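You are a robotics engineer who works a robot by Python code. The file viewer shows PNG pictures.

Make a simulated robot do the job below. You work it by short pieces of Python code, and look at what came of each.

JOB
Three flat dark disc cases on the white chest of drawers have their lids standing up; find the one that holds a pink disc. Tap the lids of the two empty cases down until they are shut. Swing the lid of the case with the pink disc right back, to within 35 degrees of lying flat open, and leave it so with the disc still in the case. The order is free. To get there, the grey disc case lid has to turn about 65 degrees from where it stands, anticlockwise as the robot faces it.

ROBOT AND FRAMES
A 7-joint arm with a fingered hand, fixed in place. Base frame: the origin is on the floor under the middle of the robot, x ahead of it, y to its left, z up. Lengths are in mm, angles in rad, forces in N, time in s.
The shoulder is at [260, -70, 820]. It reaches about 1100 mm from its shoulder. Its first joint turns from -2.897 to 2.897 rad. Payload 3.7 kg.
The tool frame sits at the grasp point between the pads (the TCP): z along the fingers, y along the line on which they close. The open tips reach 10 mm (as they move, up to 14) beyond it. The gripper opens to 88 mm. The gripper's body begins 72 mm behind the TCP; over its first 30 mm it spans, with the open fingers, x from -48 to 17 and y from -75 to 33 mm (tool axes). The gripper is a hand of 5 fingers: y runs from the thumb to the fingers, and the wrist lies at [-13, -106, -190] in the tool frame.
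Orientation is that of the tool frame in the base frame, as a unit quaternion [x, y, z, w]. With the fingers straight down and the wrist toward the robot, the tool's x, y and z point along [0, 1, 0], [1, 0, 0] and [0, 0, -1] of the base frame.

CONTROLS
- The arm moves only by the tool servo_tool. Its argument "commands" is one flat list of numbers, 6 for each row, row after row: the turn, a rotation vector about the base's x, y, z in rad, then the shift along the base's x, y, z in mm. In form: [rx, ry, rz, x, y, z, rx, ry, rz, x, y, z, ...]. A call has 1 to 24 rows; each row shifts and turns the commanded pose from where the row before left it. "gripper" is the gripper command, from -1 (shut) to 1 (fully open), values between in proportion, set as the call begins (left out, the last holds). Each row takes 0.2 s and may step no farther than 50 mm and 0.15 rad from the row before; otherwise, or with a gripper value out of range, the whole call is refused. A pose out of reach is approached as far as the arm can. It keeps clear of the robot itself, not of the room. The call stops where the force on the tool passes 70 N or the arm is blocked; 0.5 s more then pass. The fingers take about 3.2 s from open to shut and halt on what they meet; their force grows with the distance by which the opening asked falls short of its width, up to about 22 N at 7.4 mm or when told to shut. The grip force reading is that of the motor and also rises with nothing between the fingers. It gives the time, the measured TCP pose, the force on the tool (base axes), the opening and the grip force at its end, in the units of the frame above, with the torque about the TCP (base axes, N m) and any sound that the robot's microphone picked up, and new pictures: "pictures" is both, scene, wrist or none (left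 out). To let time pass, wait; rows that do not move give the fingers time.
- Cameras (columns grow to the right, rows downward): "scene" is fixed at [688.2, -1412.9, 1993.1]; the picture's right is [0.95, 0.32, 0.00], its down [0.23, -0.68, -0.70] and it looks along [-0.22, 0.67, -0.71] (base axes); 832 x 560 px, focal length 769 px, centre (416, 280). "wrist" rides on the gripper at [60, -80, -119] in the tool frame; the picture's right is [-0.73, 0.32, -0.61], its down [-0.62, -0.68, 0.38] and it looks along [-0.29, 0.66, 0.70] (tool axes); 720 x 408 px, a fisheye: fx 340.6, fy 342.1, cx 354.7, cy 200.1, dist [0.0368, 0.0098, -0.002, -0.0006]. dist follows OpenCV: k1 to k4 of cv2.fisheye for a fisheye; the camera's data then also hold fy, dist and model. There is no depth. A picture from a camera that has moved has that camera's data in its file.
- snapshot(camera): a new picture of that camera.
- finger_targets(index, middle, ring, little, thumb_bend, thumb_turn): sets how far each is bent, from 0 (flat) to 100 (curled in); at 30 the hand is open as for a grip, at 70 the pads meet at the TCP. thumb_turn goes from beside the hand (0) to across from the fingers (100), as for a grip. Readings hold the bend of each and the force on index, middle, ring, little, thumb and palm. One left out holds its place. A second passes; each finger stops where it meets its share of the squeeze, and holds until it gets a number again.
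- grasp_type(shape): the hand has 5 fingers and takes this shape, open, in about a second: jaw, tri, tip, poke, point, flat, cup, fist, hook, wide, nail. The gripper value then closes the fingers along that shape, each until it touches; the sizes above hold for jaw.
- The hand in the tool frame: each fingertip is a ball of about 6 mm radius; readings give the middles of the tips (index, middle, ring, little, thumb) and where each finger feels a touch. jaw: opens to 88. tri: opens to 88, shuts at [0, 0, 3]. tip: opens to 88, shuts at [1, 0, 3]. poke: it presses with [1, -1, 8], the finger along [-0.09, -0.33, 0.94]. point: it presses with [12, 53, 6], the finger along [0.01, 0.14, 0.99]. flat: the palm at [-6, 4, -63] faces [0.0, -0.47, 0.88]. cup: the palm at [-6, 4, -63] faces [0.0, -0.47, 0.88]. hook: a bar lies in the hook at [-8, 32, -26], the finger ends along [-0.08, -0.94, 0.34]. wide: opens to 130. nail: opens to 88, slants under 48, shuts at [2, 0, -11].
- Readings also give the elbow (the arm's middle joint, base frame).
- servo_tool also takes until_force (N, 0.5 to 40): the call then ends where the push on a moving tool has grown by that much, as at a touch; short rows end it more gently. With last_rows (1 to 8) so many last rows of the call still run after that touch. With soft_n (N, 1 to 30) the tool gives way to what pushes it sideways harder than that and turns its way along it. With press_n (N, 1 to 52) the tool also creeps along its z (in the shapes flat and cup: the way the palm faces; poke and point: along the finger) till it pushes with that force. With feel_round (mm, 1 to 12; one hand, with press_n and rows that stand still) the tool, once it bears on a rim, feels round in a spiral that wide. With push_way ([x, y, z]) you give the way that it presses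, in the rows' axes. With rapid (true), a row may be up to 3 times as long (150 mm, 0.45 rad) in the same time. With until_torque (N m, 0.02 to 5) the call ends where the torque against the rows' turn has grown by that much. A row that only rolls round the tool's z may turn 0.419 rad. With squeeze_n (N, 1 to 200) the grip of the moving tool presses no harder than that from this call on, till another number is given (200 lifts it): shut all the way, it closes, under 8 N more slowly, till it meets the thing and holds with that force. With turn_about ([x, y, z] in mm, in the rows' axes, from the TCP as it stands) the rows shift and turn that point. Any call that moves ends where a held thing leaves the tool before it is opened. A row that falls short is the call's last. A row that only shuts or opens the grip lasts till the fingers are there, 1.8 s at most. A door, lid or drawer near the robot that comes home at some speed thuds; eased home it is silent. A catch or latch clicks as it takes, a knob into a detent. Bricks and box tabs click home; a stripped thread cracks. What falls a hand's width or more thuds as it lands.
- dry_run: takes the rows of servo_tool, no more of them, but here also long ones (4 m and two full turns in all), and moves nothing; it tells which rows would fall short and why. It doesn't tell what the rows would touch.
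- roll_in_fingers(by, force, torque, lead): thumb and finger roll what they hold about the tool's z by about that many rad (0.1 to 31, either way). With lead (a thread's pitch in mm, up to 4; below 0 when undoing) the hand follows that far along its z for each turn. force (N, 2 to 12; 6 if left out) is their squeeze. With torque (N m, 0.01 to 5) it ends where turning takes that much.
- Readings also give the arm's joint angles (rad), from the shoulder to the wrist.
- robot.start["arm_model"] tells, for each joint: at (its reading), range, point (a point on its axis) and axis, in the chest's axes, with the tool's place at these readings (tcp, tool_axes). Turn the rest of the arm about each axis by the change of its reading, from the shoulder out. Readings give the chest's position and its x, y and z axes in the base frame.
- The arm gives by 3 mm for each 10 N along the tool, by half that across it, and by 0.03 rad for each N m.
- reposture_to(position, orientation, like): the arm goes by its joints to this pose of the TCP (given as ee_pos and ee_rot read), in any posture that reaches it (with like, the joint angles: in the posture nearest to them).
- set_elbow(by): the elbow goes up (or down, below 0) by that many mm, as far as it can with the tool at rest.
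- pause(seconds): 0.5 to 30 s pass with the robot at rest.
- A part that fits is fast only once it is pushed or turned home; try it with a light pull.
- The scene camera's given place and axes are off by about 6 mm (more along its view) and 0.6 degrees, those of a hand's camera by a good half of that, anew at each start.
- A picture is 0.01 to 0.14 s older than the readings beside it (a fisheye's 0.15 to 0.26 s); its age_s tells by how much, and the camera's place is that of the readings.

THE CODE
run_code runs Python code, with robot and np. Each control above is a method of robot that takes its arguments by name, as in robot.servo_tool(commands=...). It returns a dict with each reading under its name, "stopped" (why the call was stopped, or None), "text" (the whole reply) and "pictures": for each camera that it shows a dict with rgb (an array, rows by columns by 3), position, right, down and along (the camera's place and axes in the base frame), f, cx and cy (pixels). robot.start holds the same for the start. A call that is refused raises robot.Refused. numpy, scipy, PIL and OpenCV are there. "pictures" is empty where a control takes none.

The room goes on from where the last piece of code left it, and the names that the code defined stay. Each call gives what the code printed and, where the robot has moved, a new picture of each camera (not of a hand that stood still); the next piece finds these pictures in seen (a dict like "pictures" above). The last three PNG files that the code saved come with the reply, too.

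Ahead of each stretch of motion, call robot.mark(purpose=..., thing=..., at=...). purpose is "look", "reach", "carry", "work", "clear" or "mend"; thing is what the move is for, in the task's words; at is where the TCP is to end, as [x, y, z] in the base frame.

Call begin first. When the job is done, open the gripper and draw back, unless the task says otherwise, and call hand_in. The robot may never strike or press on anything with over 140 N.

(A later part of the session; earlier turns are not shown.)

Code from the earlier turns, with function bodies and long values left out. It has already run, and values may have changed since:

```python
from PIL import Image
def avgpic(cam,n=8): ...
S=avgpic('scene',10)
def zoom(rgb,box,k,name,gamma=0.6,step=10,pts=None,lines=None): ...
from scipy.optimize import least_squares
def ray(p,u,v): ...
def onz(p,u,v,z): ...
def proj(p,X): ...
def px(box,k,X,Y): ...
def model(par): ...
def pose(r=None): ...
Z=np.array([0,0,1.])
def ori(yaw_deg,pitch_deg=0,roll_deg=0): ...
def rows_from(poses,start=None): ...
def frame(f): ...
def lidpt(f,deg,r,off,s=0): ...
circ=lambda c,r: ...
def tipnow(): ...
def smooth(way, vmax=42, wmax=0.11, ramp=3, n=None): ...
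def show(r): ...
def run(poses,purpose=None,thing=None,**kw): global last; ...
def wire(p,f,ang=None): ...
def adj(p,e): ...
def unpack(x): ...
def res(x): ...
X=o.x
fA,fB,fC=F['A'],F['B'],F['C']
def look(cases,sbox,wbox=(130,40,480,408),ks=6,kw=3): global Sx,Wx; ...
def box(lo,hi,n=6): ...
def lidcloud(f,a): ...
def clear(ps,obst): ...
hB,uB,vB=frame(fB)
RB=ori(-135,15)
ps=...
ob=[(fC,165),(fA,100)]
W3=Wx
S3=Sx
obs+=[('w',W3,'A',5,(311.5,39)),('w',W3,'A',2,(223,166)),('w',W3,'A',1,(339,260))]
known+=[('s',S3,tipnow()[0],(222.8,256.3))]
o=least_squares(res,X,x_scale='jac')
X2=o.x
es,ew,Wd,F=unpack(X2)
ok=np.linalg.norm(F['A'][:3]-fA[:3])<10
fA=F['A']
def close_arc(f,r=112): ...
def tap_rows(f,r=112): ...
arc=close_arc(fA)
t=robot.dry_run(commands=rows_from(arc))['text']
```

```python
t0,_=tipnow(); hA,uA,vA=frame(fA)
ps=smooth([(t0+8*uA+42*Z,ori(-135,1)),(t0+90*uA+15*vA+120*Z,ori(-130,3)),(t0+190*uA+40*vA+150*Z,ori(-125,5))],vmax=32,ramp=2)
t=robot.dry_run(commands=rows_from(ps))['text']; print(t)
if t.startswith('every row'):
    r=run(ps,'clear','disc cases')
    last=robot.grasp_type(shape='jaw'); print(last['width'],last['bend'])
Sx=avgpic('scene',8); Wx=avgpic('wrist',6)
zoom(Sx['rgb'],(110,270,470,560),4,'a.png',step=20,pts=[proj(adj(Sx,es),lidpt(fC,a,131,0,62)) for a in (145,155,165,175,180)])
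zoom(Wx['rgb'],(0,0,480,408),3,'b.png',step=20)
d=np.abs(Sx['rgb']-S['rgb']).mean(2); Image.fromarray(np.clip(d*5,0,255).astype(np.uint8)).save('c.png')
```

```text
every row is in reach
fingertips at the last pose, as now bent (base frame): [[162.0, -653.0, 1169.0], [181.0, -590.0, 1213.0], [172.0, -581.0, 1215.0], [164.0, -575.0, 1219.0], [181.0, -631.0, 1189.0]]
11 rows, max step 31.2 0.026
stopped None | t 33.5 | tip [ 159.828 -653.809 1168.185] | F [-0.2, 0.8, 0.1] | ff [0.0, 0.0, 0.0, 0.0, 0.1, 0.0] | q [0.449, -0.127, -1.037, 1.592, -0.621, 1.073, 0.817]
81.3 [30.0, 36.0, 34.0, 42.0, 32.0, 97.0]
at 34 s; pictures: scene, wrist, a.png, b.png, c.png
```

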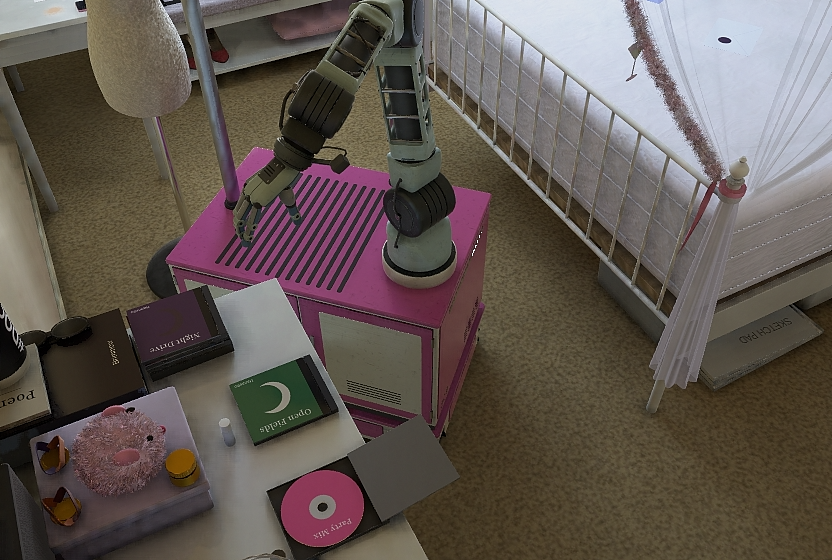

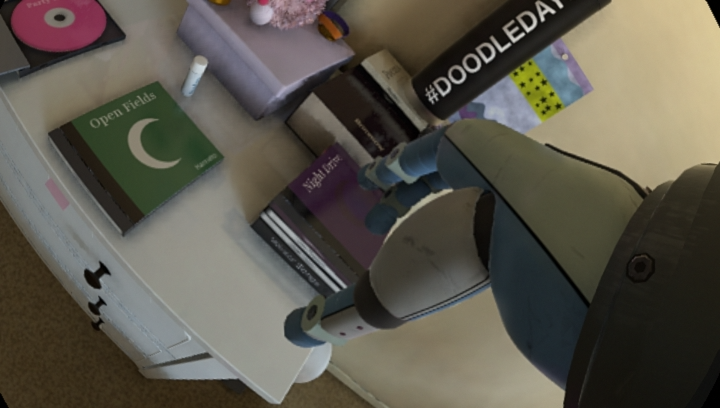

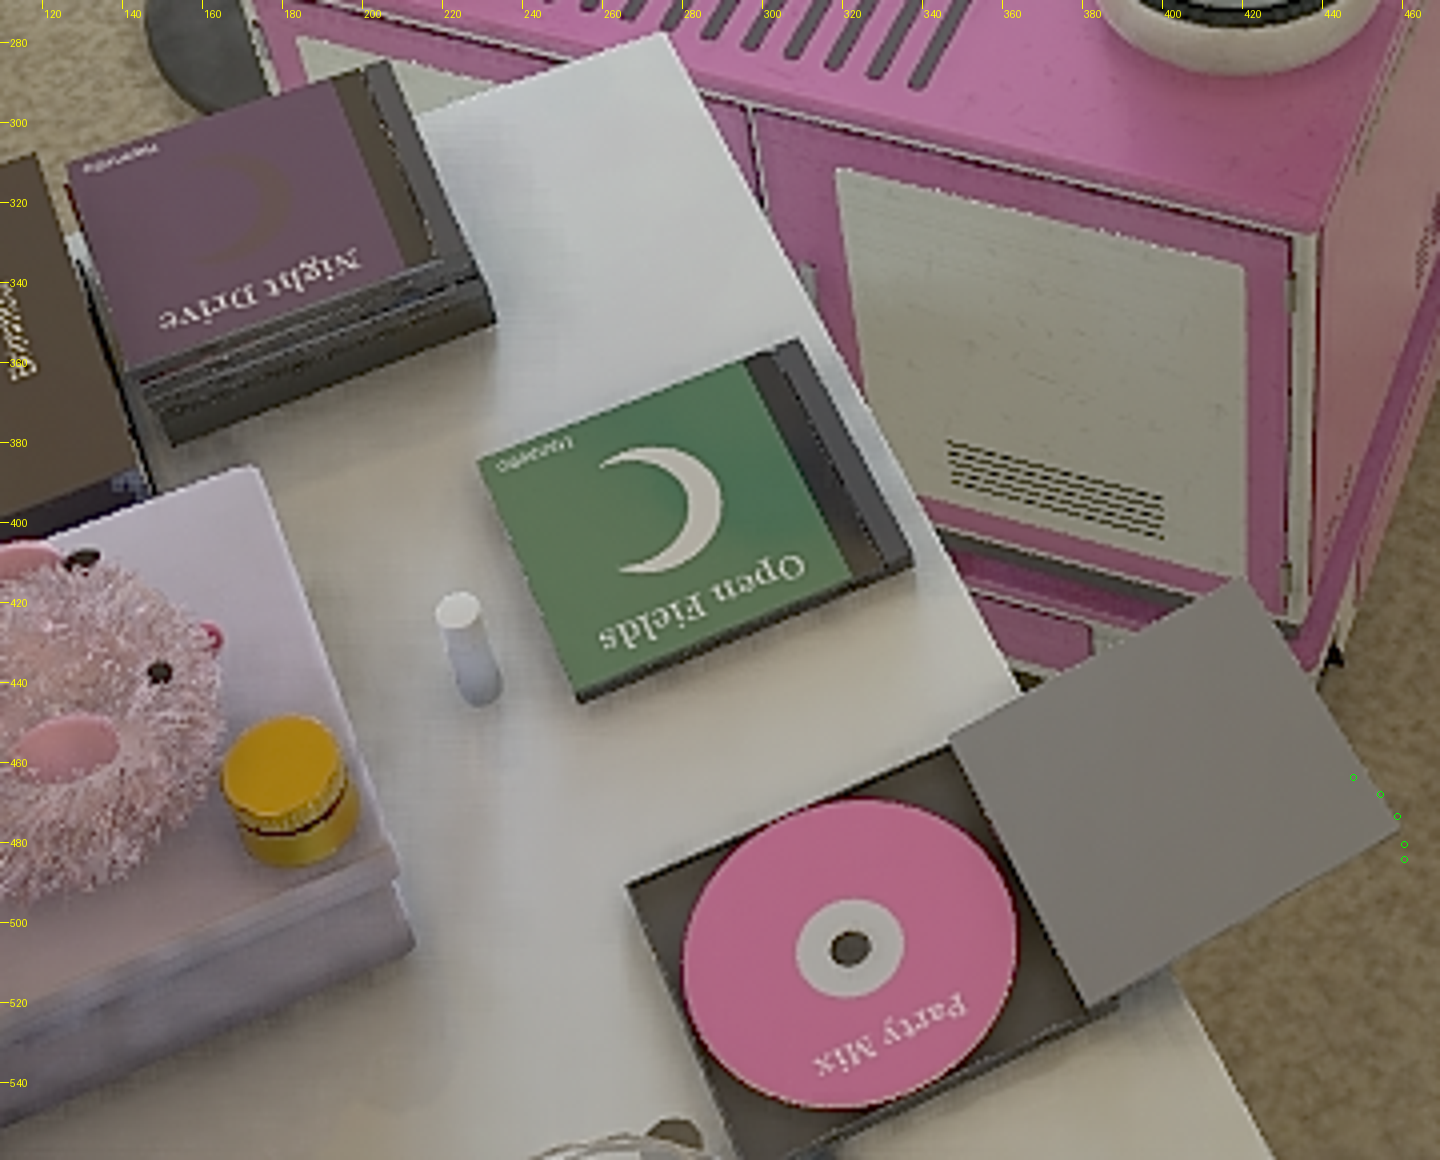

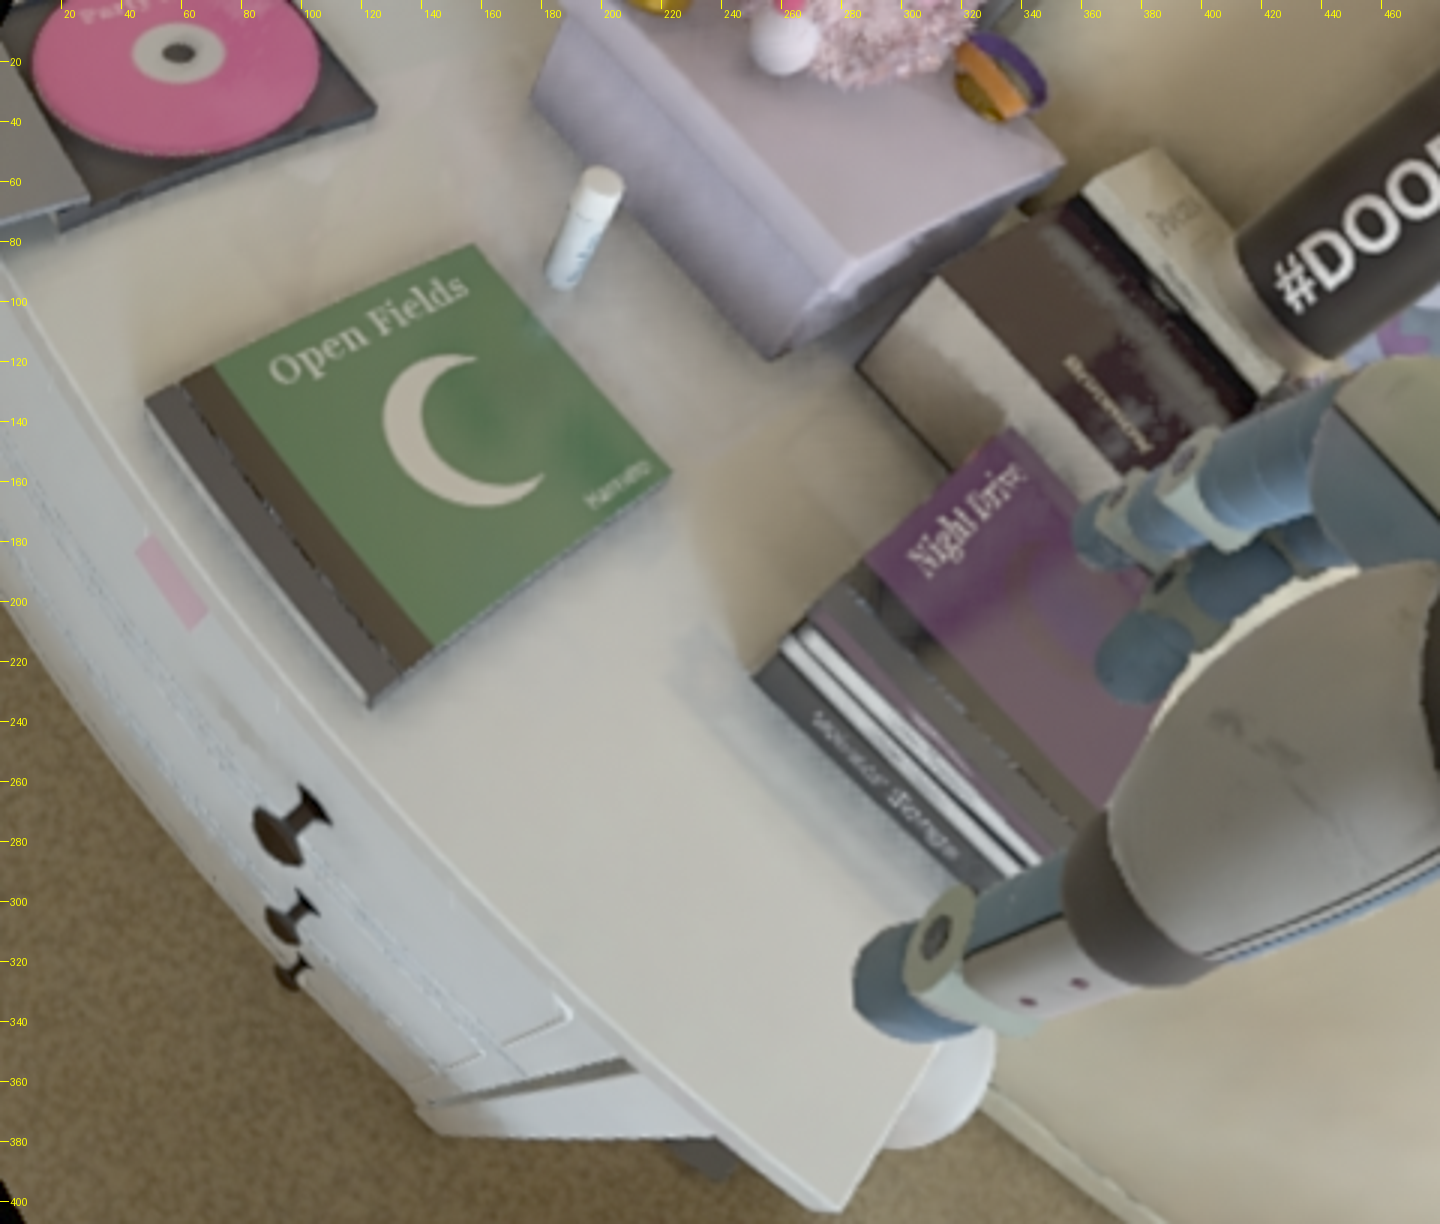

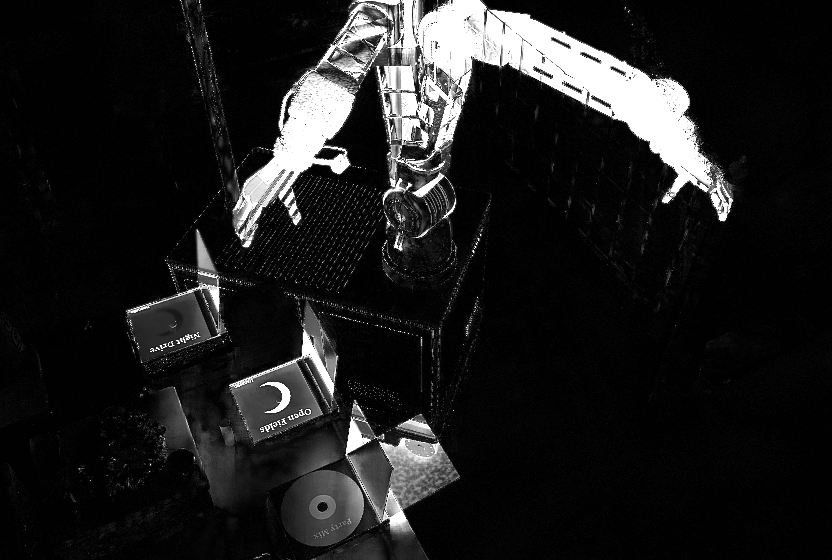

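Request:
hand_in()

```text
Handed in.
```

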